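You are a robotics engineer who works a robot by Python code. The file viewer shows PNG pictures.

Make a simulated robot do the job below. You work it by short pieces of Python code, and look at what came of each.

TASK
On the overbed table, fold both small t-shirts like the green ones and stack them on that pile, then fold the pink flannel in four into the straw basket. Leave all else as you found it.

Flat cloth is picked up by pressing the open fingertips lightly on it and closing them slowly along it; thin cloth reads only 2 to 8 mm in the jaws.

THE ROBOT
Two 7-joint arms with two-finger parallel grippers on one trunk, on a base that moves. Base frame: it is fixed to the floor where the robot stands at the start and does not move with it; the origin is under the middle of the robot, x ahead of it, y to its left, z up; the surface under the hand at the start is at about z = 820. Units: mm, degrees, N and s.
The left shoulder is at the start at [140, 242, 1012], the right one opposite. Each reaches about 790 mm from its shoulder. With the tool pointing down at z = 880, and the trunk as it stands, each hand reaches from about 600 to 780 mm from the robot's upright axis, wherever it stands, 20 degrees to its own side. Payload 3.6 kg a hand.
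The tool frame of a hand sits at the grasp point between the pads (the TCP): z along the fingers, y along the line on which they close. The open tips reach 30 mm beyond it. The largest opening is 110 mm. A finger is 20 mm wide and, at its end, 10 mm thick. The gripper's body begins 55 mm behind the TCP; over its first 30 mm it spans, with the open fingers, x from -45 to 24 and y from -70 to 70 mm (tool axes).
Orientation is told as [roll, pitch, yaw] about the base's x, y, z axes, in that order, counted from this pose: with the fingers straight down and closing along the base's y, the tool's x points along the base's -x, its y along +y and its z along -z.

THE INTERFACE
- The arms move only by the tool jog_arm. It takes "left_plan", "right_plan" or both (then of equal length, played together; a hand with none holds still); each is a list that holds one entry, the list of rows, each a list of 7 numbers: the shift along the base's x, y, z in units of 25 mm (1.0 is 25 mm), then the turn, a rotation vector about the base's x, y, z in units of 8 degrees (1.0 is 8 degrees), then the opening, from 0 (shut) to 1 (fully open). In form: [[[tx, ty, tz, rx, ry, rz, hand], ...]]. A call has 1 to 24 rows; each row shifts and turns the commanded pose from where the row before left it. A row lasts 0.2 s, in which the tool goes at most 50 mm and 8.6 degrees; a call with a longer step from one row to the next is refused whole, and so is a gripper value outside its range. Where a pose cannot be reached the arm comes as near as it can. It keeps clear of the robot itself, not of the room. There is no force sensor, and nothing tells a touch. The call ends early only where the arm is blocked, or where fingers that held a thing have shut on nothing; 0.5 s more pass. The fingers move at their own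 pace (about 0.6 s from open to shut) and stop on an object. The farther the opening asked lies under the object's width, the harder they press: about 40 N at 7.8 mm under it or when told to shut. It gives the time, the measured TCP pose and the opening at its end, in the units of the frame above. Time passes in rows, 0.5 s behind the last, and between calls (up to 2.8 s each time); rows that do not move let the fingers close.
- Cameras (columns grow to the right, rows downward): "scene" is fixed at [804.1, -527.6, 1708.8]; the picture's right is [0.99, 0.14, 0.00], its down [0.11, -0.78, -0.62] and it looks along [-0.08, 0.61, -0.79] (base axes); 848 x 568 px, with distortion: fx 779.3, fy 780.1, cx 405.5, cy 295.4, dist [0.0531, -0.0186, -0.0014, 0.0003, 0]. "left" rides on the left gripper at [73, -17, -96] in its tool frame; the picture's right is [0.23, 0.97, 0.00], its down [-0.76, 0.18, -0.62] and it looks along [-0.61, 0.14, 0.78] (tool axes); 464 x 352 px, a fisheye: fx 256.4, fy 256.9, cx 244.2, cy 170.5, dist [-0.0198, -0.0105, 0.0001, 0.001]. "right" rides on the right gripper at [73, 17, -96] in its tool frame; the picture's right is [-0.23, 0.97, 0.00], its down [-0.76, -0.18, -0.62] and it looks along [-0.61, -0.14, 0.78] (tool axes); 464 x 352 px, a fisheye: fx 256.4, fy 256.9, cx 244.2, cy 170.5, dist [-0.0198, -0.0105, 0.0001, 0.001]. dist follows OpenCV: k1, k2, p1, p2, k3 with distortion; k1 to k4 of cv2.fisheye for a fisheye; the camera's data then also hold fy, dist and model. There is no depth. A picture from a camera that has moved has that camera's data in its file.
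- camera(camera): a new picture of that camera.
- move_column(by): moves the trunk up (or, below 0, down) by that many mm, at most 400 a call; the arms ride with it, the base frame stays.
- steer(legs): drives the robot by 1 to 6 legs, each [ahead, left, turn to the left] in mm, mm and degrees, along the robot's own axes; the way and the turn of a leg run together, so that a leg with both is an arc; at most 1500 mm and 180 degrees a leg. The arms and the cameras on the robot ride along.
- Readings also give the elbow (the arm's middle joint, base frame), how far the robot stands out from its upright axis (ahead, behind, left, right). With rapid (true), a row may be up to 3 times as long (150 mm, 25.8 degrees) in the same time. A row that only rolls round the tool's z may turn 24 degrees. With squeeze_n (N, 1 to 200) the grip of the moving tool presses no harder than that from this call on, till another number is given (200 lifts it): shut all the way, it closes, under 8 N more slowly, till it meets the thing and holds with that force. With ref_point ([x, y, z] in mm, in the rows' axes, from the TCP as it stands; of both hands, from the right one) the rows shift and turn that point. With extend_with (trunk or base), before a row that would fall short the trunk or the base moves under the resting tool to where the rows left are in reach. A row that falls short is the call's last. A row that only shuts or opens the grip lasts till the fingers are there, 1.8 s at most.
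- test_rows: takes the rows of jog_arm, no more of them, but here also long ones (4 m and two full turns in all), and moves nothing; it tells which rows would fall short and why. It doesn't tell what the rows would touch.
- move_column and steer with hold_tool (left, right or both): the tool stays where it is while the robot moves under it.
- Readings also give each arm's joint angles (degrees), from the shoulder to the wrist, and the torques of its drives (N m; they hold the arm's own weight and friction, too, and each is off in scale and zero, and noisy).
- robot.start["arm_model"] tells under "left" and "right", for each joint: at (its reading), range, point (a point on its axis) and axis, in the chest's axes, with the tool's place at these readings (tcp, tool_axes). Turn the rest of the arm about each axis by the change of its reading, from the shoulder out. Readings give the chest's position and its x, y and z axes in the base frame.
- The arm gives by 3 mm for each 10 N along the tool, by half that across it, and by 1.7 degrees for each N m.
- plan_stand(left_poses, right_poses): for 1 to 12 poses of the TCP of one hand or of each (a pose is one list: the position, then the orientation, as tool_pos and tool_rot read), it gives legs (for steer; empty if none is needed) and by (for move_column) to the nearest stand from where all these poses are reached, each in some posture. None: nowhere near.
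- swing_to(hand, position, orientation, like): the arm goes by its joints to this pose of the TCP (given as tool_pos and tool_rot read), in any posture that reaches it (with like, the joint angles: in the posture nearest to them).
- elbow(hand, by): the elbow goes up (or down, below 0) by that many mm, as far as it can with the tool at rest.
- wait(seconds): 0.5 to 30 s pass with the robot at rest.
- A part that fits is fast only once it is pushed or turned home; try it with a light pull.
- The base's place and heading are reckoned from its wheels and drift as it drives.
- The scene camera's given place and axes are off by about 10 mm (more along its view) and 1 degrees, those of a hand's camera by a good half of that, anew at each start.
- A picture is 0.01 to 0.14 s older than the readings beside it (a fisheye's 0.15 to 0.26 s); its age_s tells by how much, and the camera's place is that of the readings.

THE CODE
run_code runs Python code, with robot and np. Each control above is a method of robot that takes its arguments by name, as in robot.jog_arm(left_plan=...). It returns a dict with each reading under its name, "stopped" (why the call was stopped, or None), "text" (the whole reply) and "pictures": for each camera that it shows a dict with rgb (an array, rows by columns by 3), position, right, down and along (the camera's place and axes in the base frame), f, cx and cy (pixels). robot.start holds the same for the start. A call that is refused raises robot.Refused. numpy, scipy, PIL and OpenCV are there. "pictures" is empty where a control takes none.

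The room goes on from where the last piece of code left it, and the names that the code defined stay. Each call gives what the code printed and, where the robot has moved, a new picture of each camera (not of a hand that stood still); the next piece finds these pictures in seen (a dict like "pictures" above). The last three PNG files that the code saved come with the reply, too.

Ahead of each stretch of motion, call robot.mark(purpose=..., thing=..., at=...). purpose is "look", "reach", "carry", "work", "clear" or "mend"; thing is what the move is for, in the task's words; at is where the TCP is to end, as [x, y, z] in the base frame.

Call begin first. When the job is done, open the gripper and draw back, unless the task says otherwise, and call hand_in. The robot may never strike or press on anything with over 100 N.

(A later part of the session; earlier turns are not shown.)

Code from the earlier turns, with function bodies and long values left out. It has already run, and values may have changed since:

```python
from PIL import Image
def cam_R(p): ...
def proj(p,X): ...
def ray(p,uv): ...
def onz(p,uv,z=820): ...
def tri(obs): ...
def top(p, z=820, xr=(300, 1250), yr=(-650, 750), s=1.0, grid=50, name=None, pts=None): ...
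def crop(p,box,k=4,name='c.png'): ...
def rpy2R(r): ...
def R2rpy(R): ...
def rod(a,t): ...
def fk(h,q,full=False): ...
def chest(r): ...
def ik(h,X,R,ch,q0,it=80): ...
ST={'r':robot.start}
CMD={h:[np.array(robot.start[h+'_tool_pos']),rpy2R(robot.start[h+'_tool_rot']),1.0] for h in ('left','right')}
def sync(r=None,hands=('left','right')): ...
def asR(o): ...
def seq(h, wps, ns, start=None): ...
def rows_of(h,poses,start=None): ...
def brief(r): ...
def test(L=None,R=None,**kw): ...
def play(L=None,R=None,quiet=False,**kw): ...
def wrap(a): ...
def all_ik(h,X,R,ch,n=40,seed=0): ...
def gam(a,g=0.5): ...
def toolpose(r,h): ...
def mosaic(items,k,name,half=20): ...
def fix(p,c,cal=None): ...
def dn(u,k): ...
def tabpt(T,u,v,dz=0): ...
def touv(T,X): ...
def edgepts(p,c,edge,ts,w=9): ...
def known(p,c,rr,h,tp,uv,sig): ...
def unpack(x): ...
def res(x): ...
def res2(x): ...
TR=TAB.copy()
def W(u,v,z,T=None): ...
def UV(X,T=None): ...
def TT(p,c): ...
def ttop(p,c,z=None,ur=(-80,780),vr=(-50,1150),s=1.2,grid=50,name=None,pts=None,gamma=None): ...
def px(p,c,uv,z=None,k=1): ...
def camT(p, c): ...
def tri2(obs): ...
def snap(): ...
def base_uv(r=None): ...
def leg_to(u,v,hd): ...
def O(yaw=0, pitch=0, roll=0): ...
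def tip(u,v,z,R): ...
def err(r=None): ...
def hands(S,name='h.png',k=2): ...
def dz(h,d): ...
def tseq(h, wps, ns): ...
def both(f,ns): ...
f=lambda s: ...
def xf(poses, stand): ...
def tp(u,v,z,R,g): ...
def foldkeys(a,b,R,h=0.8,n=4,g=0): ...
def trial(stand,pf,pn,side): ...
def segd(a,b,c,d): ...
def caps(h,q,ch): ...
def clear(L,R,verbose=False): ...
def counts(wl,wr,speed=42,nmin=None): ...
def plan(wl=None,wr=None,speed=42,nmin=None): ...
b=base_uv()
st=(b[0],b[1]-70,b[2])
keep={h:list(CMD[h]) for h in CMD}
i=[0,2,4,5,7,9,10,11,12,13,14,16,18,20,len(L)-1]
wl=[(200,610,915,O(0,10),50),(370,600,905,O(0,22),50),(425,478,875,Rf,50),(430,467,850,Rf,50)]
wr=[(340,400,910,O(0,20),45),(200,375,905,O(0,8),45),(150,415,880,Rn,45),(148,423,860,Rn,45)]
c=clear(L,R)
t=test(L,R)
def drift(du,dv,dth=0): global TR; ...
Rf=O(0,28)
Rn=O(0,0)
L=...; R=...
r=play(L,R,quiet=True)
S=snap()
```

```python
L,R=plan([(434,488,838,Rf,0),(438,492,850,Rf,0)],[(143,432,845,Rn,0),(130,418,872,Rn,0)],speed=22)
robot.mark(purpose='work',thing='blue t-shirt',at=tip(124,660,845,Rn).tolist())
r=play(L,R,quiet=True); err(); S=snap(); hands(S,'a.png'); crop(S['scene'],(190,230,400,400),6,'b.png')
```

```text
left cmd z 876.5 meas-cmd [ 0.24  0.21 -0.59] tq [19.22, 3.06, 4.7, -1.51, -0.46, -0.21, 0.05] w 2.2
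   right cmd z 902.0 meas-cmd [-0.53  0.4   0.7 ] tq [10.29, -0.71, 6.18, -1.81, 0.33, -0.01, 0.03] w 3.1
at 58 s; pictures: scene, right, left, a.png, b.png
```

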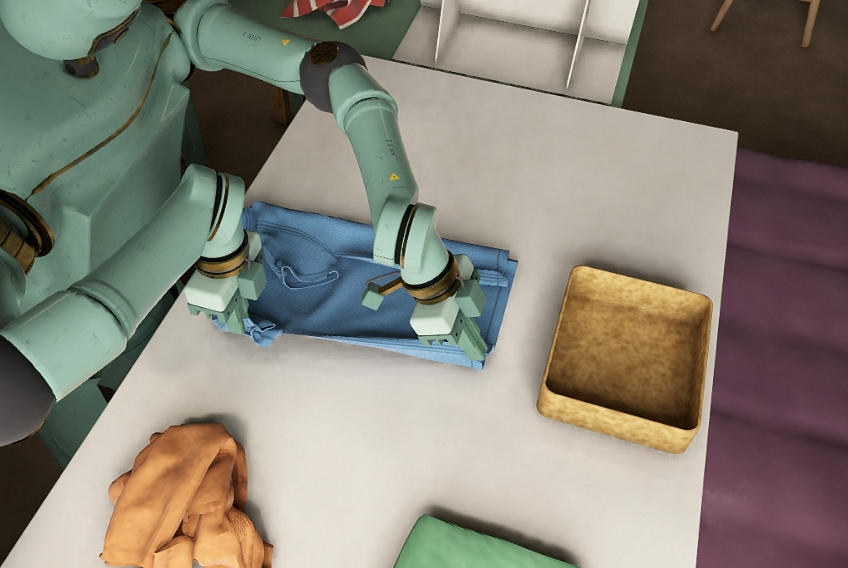

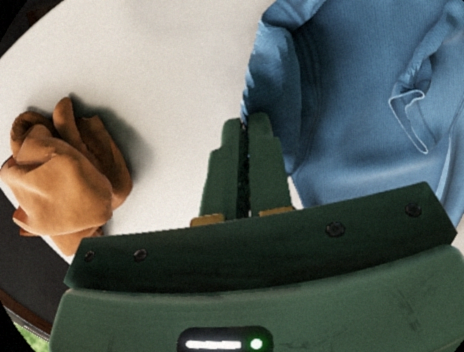

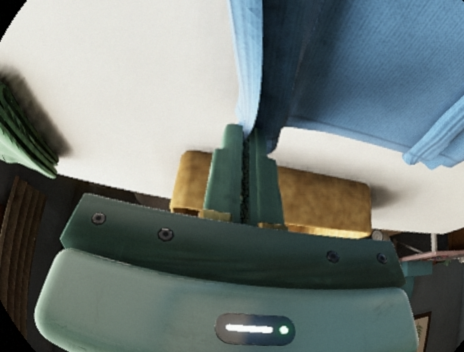

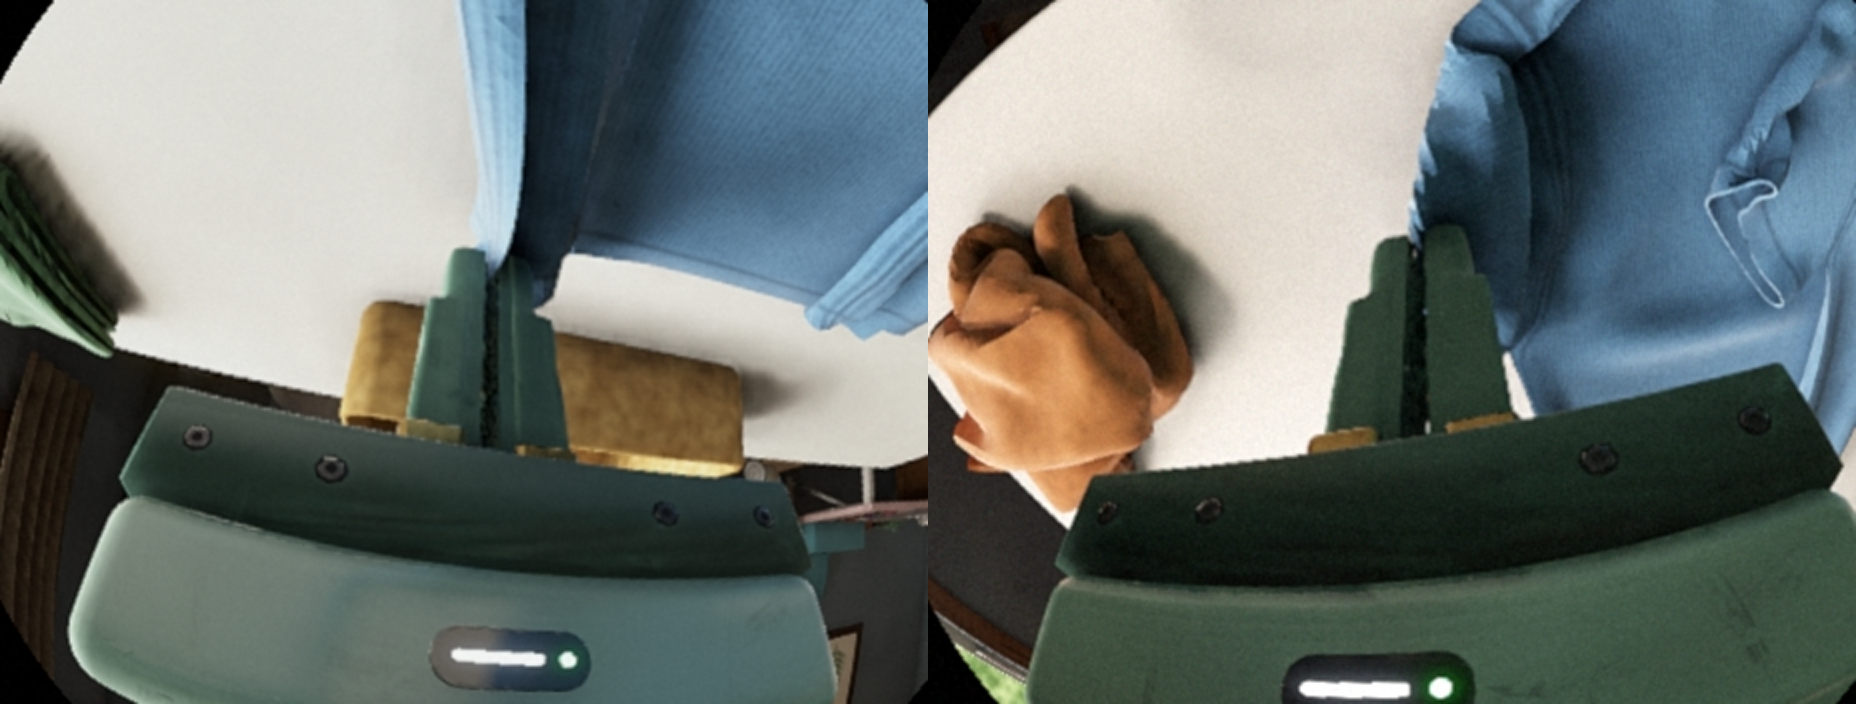

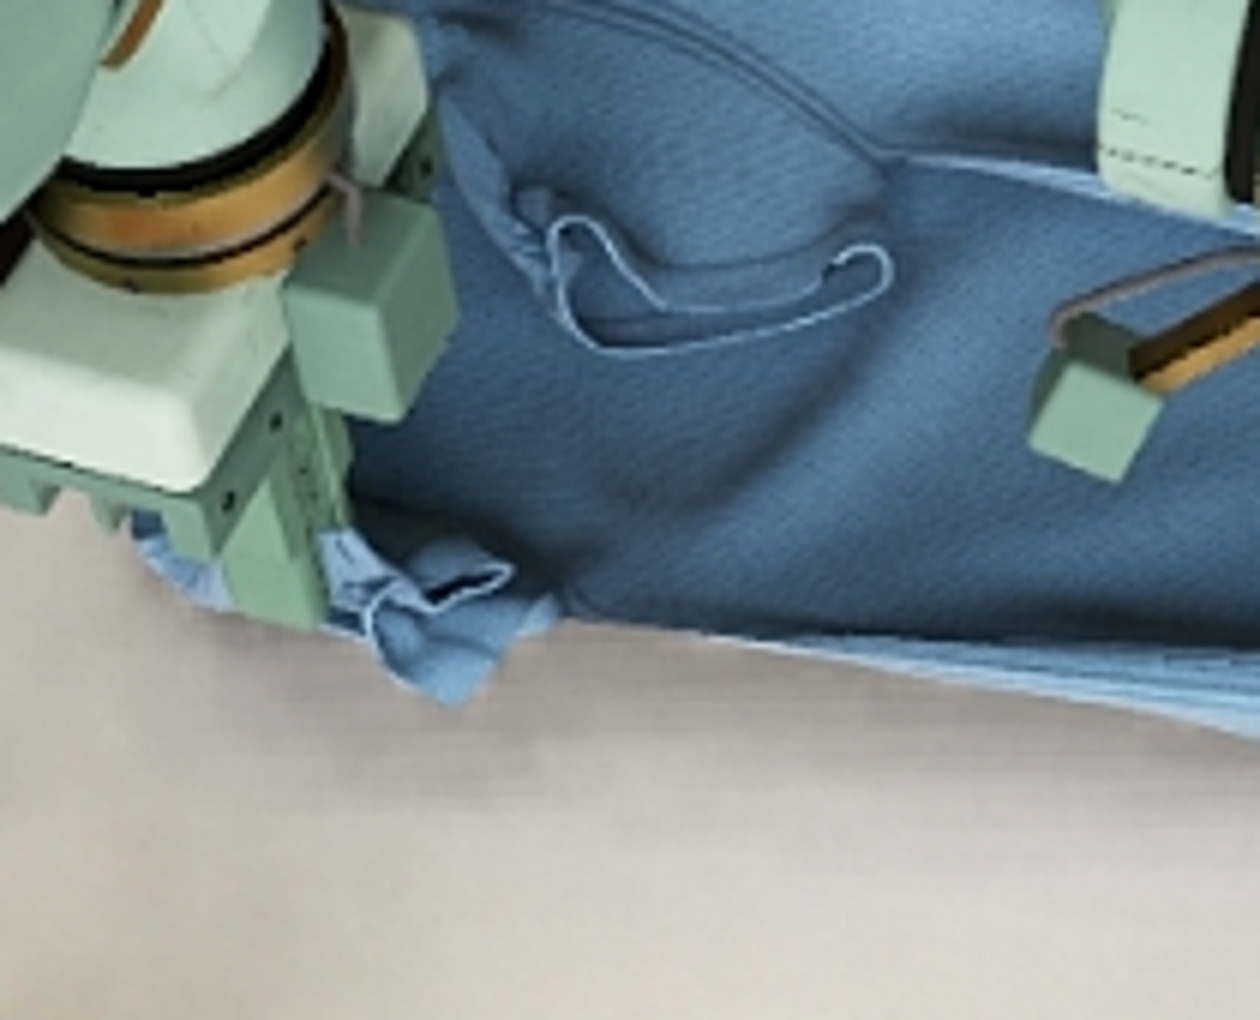

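```python
ttop(S['scene'],'scene',z=826,ur=(-50,520),vr=(350,780),s=2.2,name='c.png')
a=ttop(S['left'],'left',z=823,ur=(250,520),vr=(440,740),s=2.6); b_=ttop(S['right'],'right',z=826,ur=(20,290),vr=(400,700),s=2.6)
Image.fromarray(np.hstack([a,b_])).save('b.png')
```

```text
at 58 s; pictures: c.png, b.png
```

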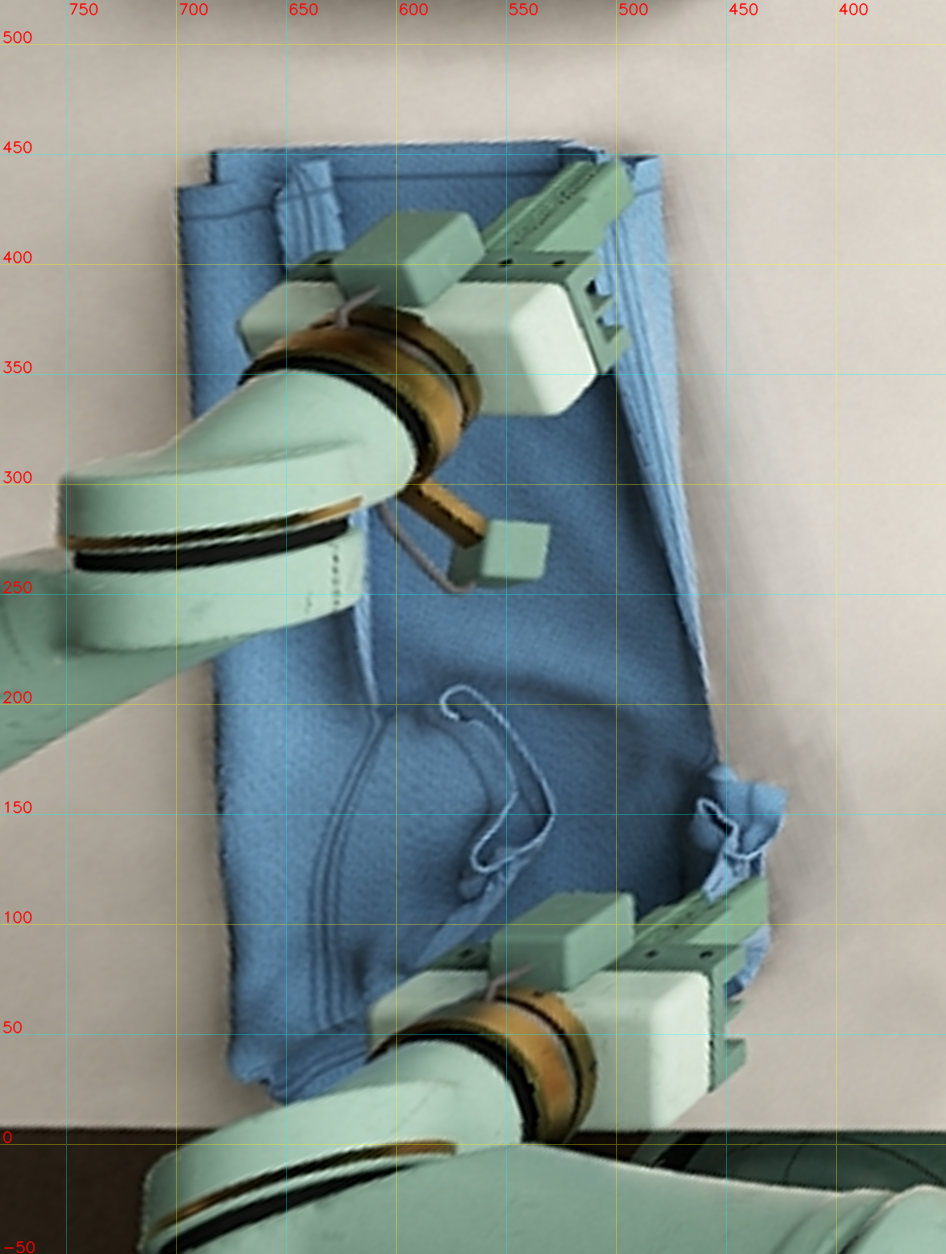

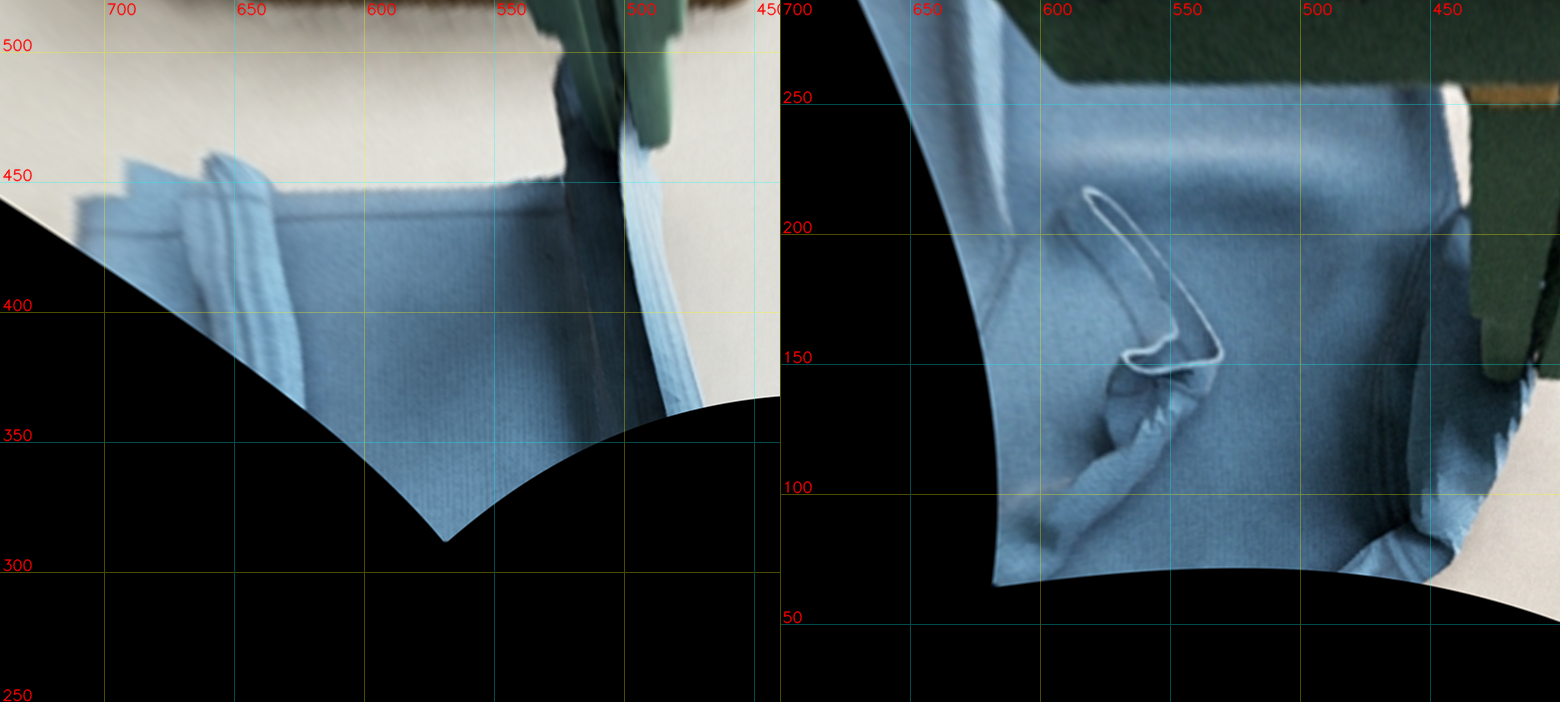

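```python
wr=[(130,455,895,O(0,2),0),(129,500,901,O(0,4),0),(128,550,884,O(0,6),0),(128,585,848,O(0,8),0)]
wl=[(438,502,858,Rf,0),(438,520,863,Rf,0),(436,548,856,Rf,0),(435,565,841,Rf,0)]
L,R=plan(wl,wr,speed=28); print(len(L),test(L,R),clear(L,R))
robot.mark(purpose='work',thing='blue t-shirt',at=R[-1][0].tolist())
r=play(L,R); S=snap(); hands(S,'a.png'); ttop(S['scene'],'scene',z=826,ur=(-50,520),vr=(350,780),s=2.2,name='c.png')
a=ttop(S['left'],'left',z=826,ur=(250,520),vr=(440,740),s=2.6); b_=ttop(S['right'],'right',z=826,ur=(0,270),vr=(430,730),s=2.6)
Image.fromarray(np.hstack([a,b_])).save('b.png')
```

```text
8 every row is in reach [85, 77, 72, 67, 67, 67, 70, 74]
t 60.7 stopped None base [137.6, 257.2, -9.7] trunk [-131.0, 632.0]
  left [823.1, 134.9, 867.6] [0.1, -28.2, -9.7] w 2.2 q [120.7, 3.2, -104.3, 67.5, 102.9, -82.6, 91.9] elb [614.9, 412.3, 1065.2]
  right [533.2, 204.7, 878.1] [0.1, -8.1, -9.9] w 3.1 q [137.0, 8.3, -102.3, 120.2, 127.5, -86.4, 133.4] elb [506.0, -65.8, 1149.8]
at 61 s; pictures: scene, right, left, a.png, c.png, b.png
```

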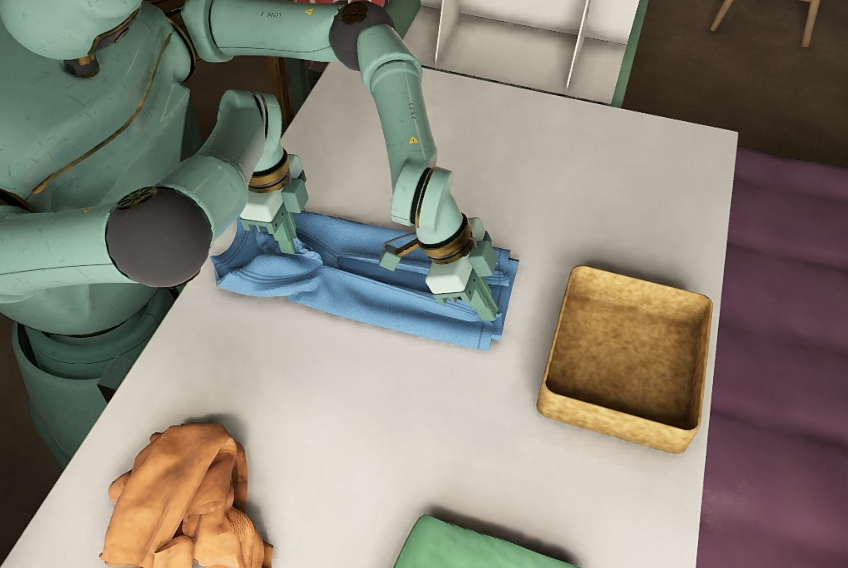

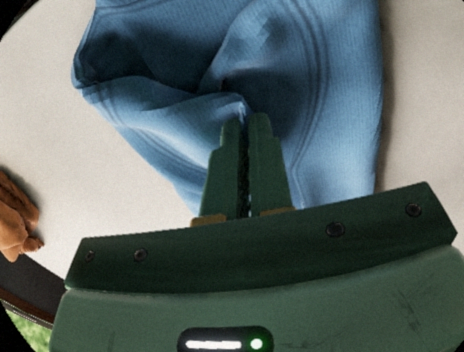

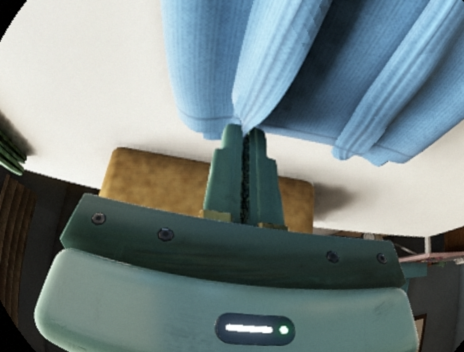

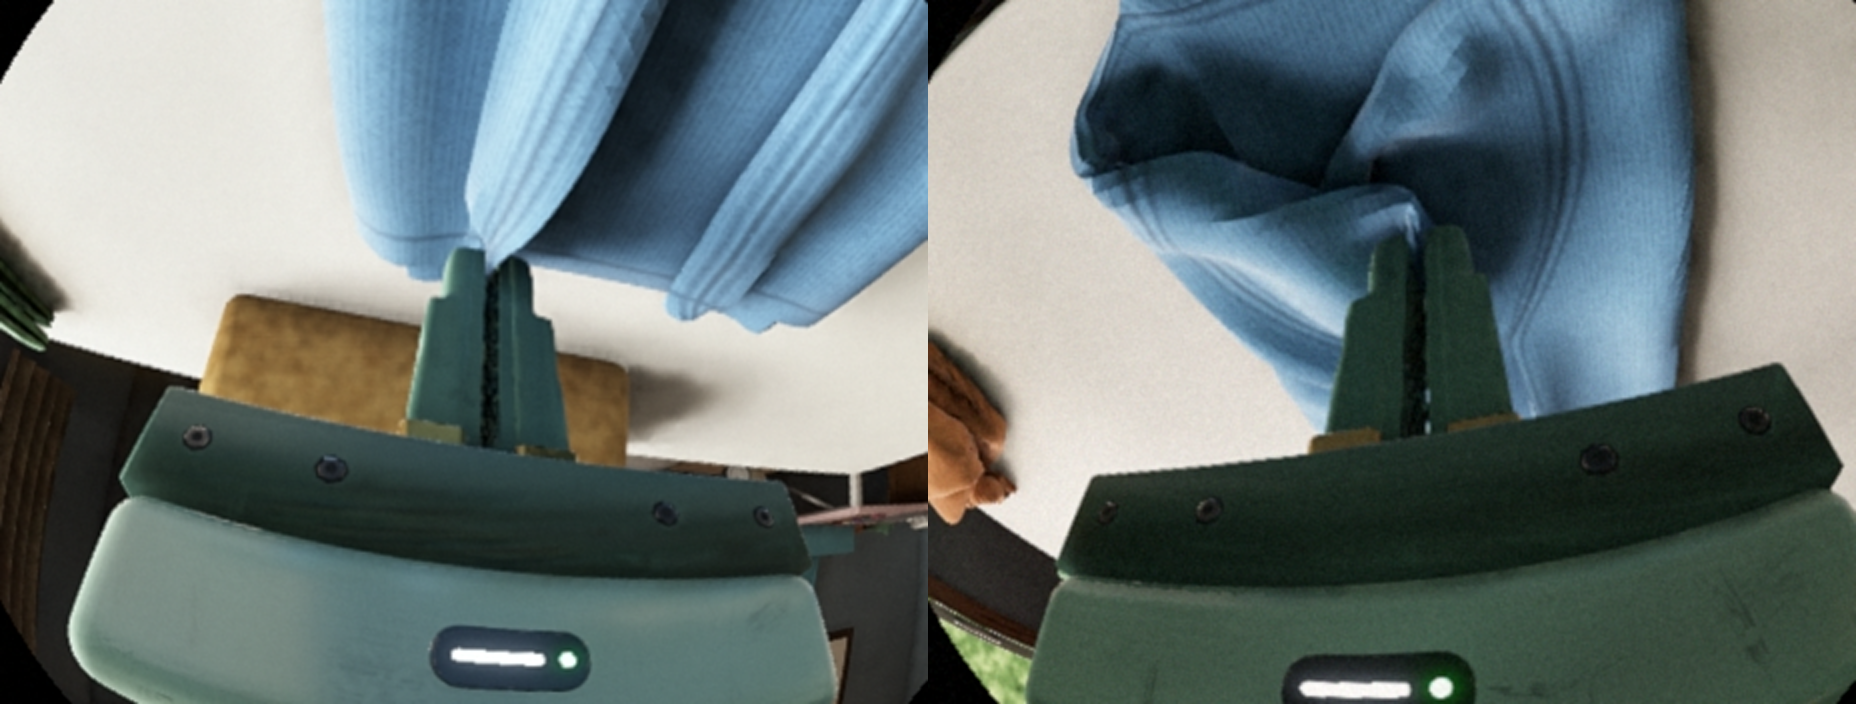

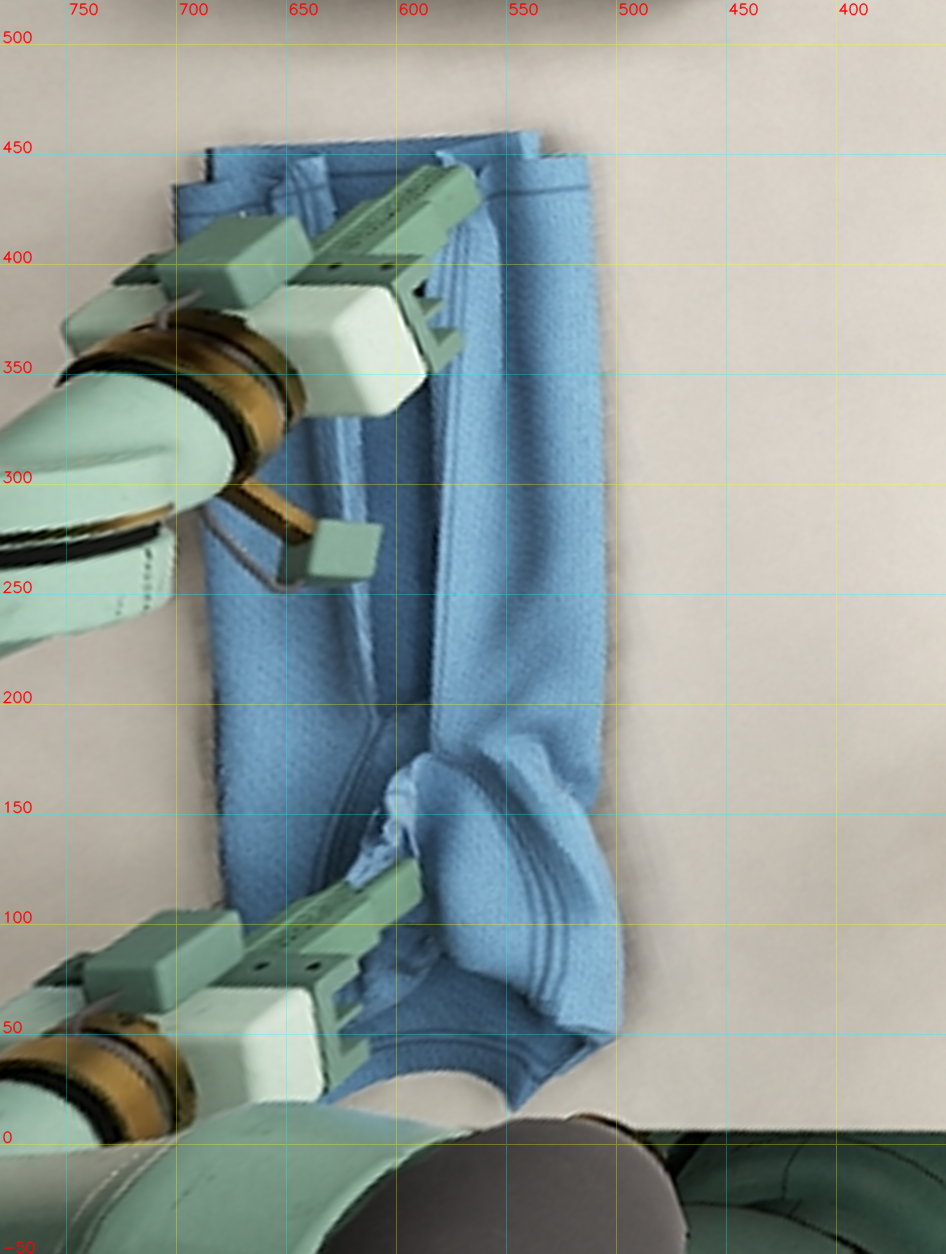

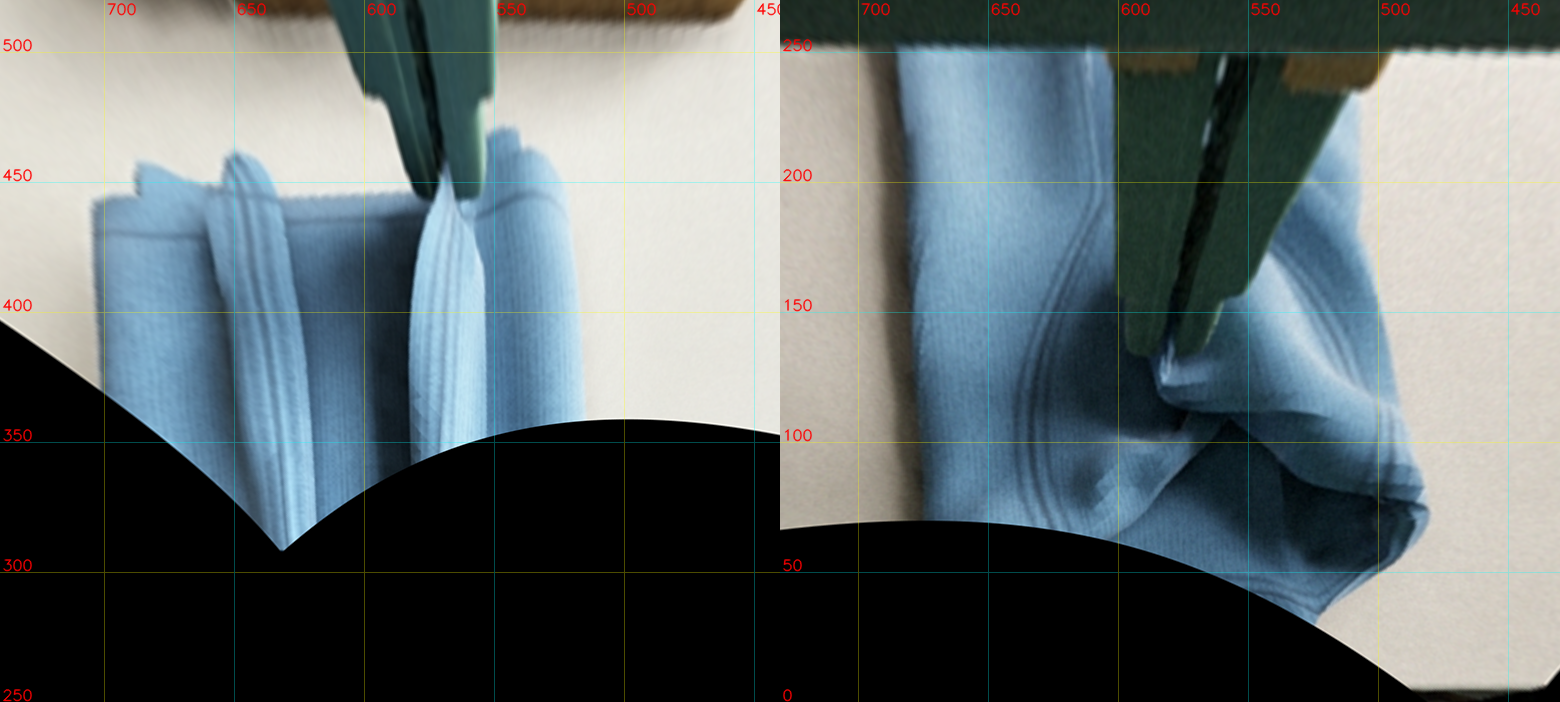

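```python
Rn2=O(0,8)
wr=[(126,590,838,Rn2,0),(124,612,838,Rn2,45),(120,636,839,Rn2,50),(118,620,905,O(0,6),55)]
wl=[(435,571,835,Rf,0),(435,594,835,Rf,45),(435,612,838,Rf,50),(420,630,900,O(0,26),55)]
L,R=plan(wl,wr,speed=[28,28,20,35],nmin=[1,3,1,1]); print(len(L),test(L,R),clear(L,R))
robot.mark(purpose='clear',thing='blue t-shirt',at=R[-1][0].tolist())
r=play(L,R); S=snap(); hands(S,'a.png'); ttop(S['scene'],'scene',z=826,ur=(-50,520),vr=(350,780),s=2.2,name='c.png')
ttop(S['right'],'right',z=828,ur=(-20,270),vr=(430,730),s=3.5,name='b.png');
```

```text
8 every row is in reach [77, 77, 78, 78, 78, 78, 81, 80]
t 62.8 stopped None base [137.5, 257.3, -9.7] trunk [-131.0, 632.0]
  left [820.2, 201.9, 925.9] [-0.1, -26.3, -9.7] w 55.4 q [127.7, 15.4, -101.8, 78.5, 110.8, -88.8, 90.6] elb [614.1, 479.2, 1098.9]
  right [530.4, 240.0, 936.0] [0.2, -5.8, -9.9] w 55.4 q [142.6, 4.2, -96.0, 111.4, 141.4, -92.0, 130.8] elb [496.1, -41.1, 1177.1]
at 63 s; pictures: scene, right, left, a.png, c.png, b.png
```

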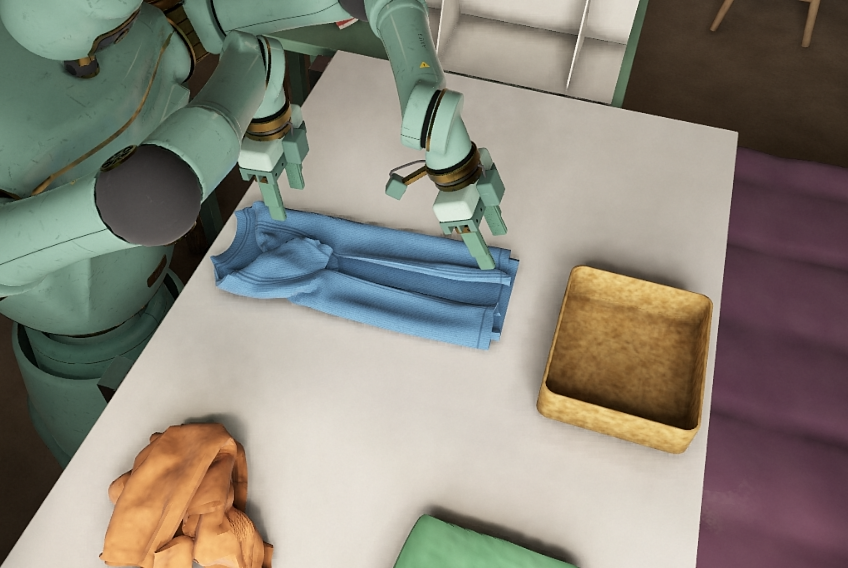

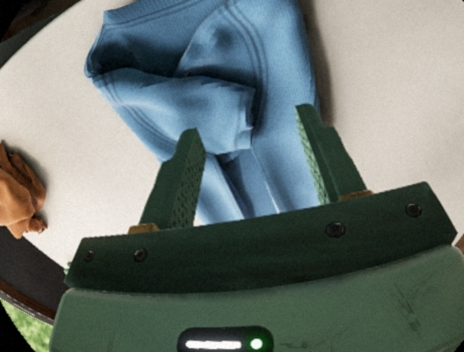

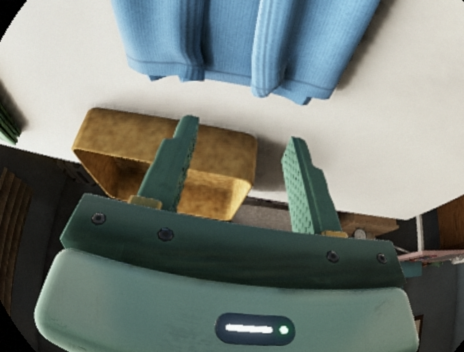

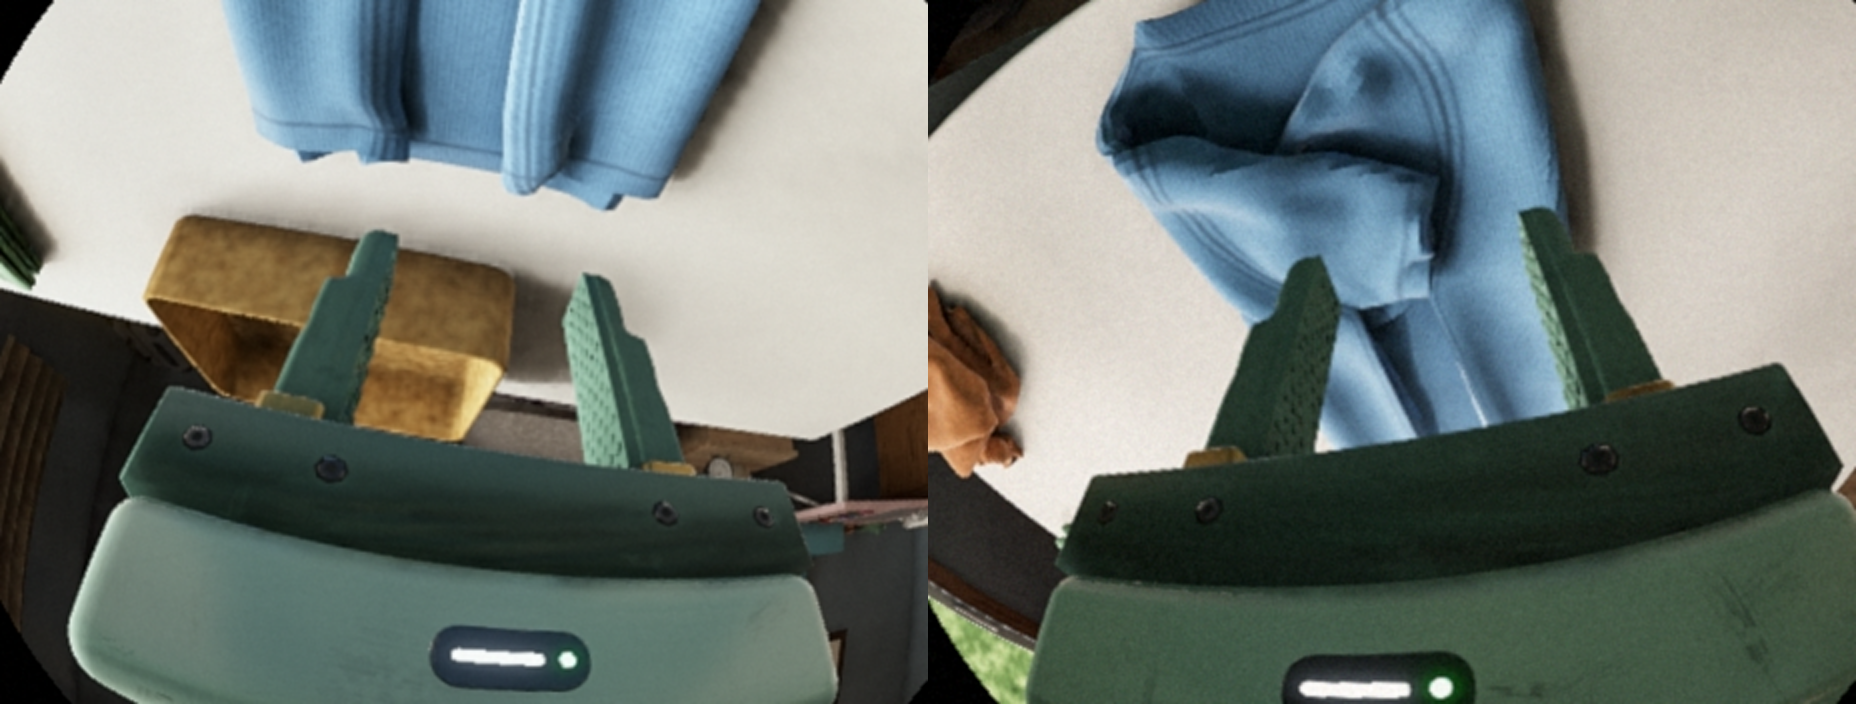

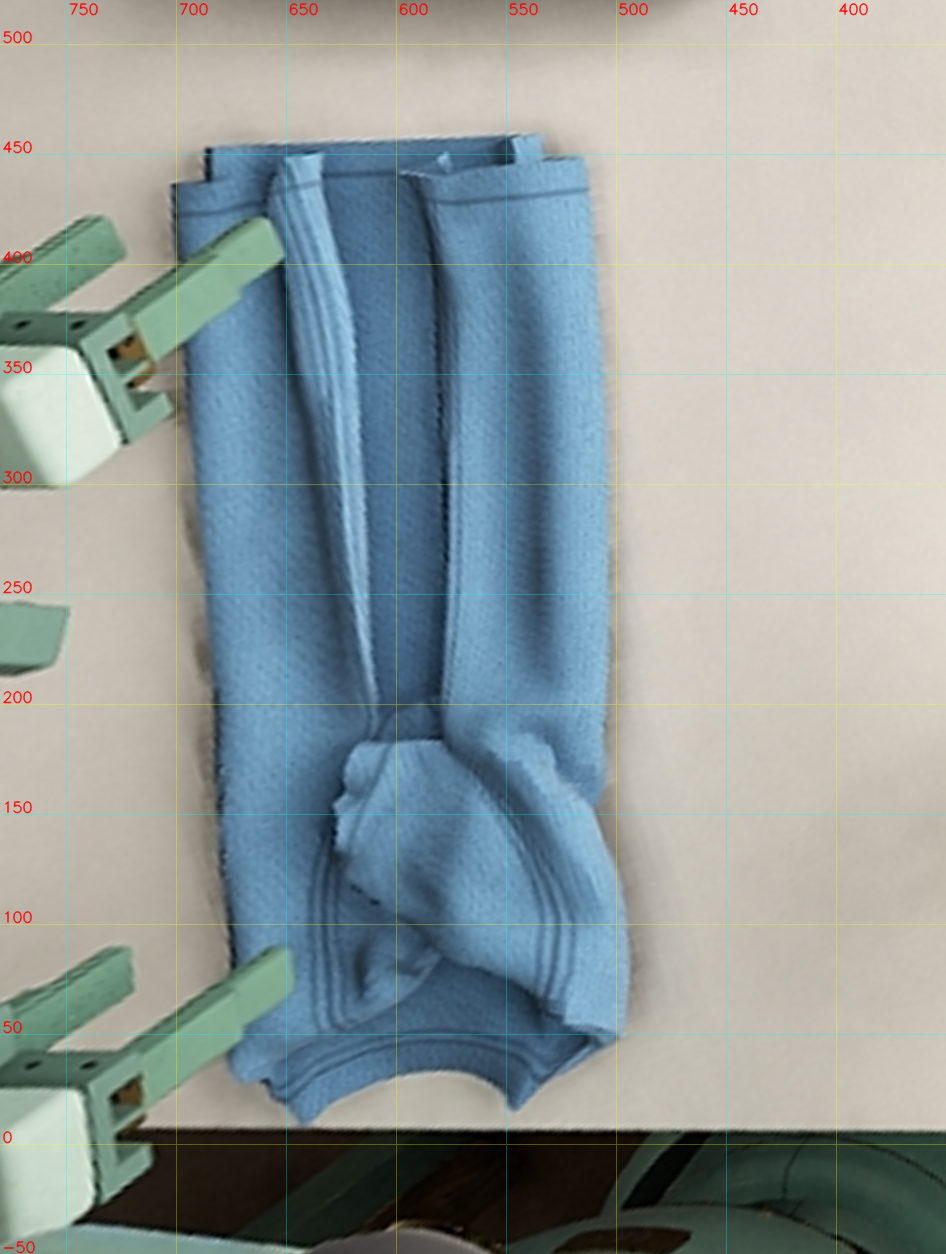

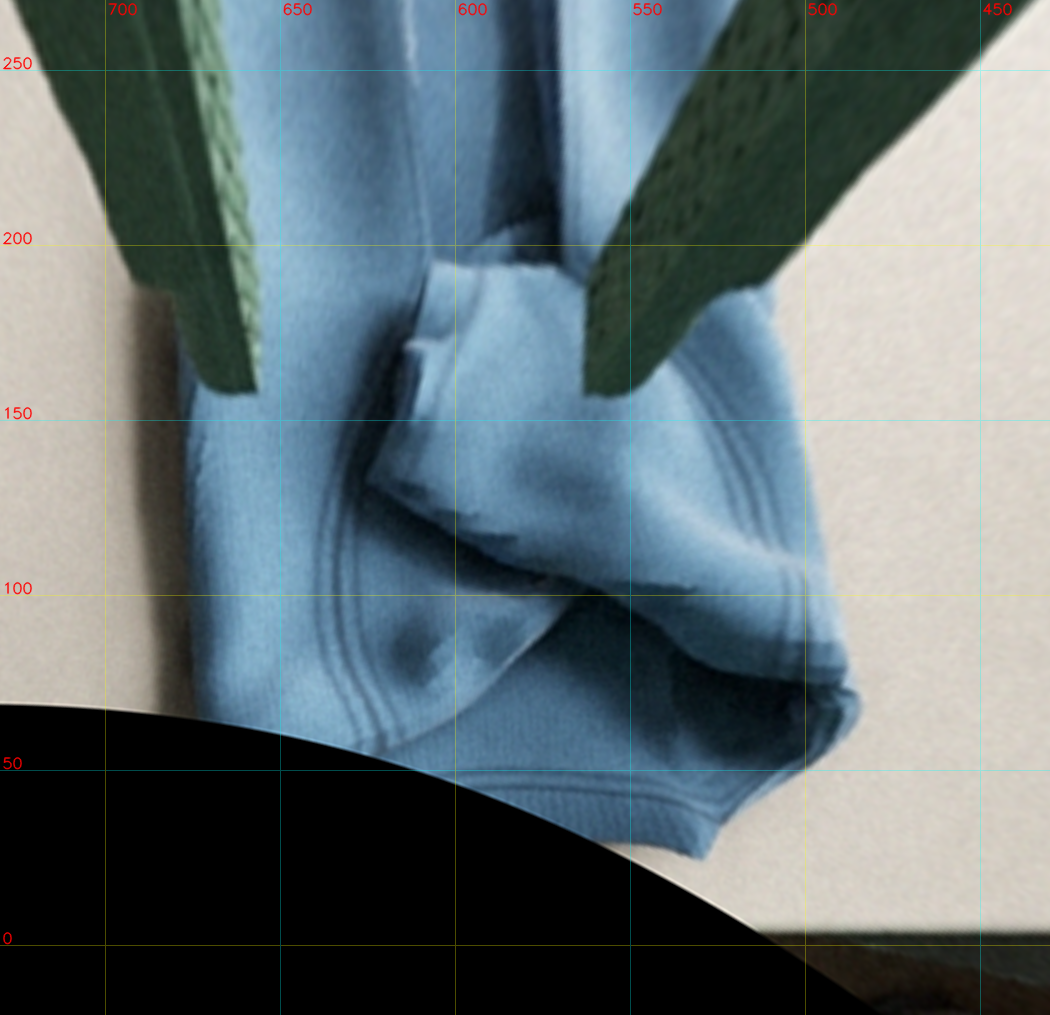

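```python
for roll in (0,6,12):
    RLs=O(-90,0,-roll); RRs=O(90,0,roll)
    wl=[(250,720,915,O(-45,12),55),(60,672,890,RLs,55),(40,659,858,RLs,55)]
    wr=[(110,520,905,O(45,0),55),(62,508,890,RRs,55),(52,518,862,RRs,55)]
    wl2=[(40,659,820,RLs,55),(66,659,820,RLs,0),(110,661,910,RLs,0),(235,667,955,O(-90,0,-10),0),(350,672,920,O(-90,0,-10),0),(404,675,850,O(-90,0,-10),0)]
    wr2=[(52,518,820,RRs,55),(78,518,820,RRs,0),(118,520,910,RRs,0),(240,526,955,O(90,0,10),0),(352,531,920,O(90,0,10),0),(405,533,850,O(90,0,10),0)]
    L=[tp(*w) for w in wl+wl2]; R=[tp(*w) for w in wr+wr2]
    print(roll,test(L,R)); print(clear(L,R))
```

```text
0 left hand would fall short: row 4 (row 4: joint 4 at its end (1 is at the shoulder); short by 20.0 mm and 0.0 degrees; another posture of the arm reaches the last pose; with extend_with the robot looks for a place from which the rows are in reach)
[89, 54, 26, 21, 31, 31, 83, 83, 84]
6 left hand would fall short: row 3, 4 (row 3: joint 4 at its end (1 is at the shoulder); short by 24.0 mm and 0.0 degrees; another posture of the arm reaches the last pose; with extend_with the robot looks for a place from which the rows are in reach)
[89, 84, 51, 48, 59, 62, 83, 83, 84]
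12 left hand would fall short: row 2, 3, 4, 5 (row 2: joint 4 at its end (1 is at the shoulder); short by 5.0 mm and 1.0 degrees; another posture of the arm reaches the last pose; with extend_with the robot looks for a place from which the rows are in reach)
right hand would fall short: row 4 (row 4: joint 4 at its end (1 is at the shoulder); short by 21.0 mm and 0.0 degrees; another posture of the arm reaches the last pose; with extend_with the robot looks for a place from which the rows are in reach)
[89, 111, 75, 68, 86, 93, 83, 83, 84]
at 63 s; pictures: scene
```

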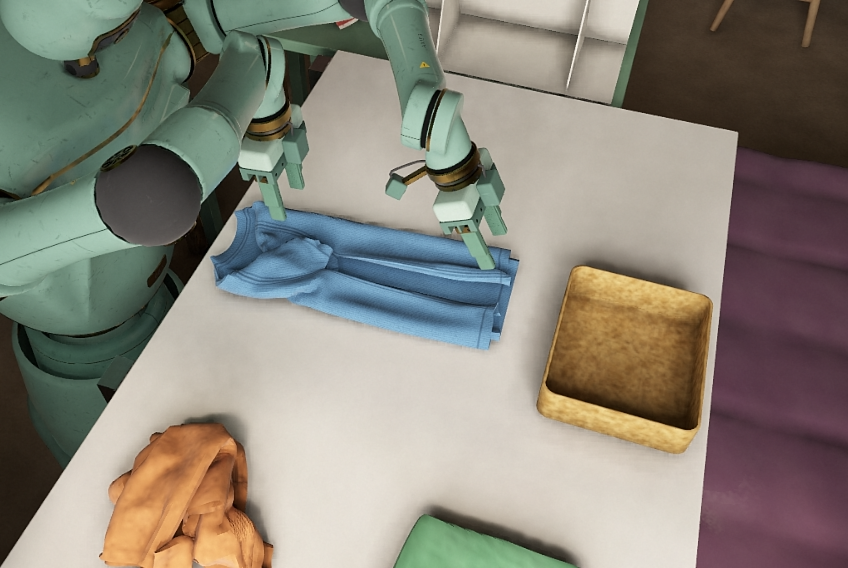

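```python
RLs=O(-90,0,-5); RRs=O(90,0,5)
robot.mark(purpose='reach',thing='blue t-shirt',at=tip(52,518,820,RRs).tolist())
b=base_uv(); r=robot.steer(legs=[leg_to(b[0]-42,588,0)]); ST['r']=r; sync(); print(base_uv(),r['stopped'])
wl=[(210,715,915,O(-48,12,-3),55),(55,668,885,RLs,55),(40,659,862,RLs,55)]
wr=[(85,520,908,O(45,0,2),55),(58,512,888,RRs,55),(52,518,866,RRs,55)]
L,R=plan(wl,wr,speed=[44,40,25]); c=clear(L,R); t=test(L,R); print(len(L),t,c)
if min(c)>20 and 'every row' in t:
    r=play(L,R); S=snap(); hands(S,'a.png')
    a=ttop(S['left'],'left',z=826,ur=(-40,200),vr=(540,760),s=3,pts=[(68,659),(13,659)]); b_=ttop(S['right'],'right',z=828,ur=(-40,200),vr=(420,640),s=3,pts=[(80,518),(25,518)])
    Image.fromarray(np.hstack([a,b_])).save('b.png')
```

```text
[-315.26  586.94    0.22] None
14 every row is in reach [90, 80, 79, 77, 75, 82, 77, 74, 74, 76, 78, 72, 64, 57]
t 67.6 stopped None base [101.1, 281.4, -9.6] trunk [-130.0, 633.0]
  left [463.1, 294.8, 892.7] [-0.1, -4.8, -99.6] w 55.4 q [126.3, 30.1, -89.3, 137.2, 134.6, -97.2, 46.4] elb [567.9, 580.9, 1092.0]
  right [450.1, 148.3, 895.4] [-0.1, -4.9, 80.1] w 55.4 q [114.0, 29.5, -77.7, 135.2, 138.6, -113.5, 54.4] elb [454.0, -153.0, 1038.0]
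at 68 s; pictures: scene, right, left, a.png, b.png
```

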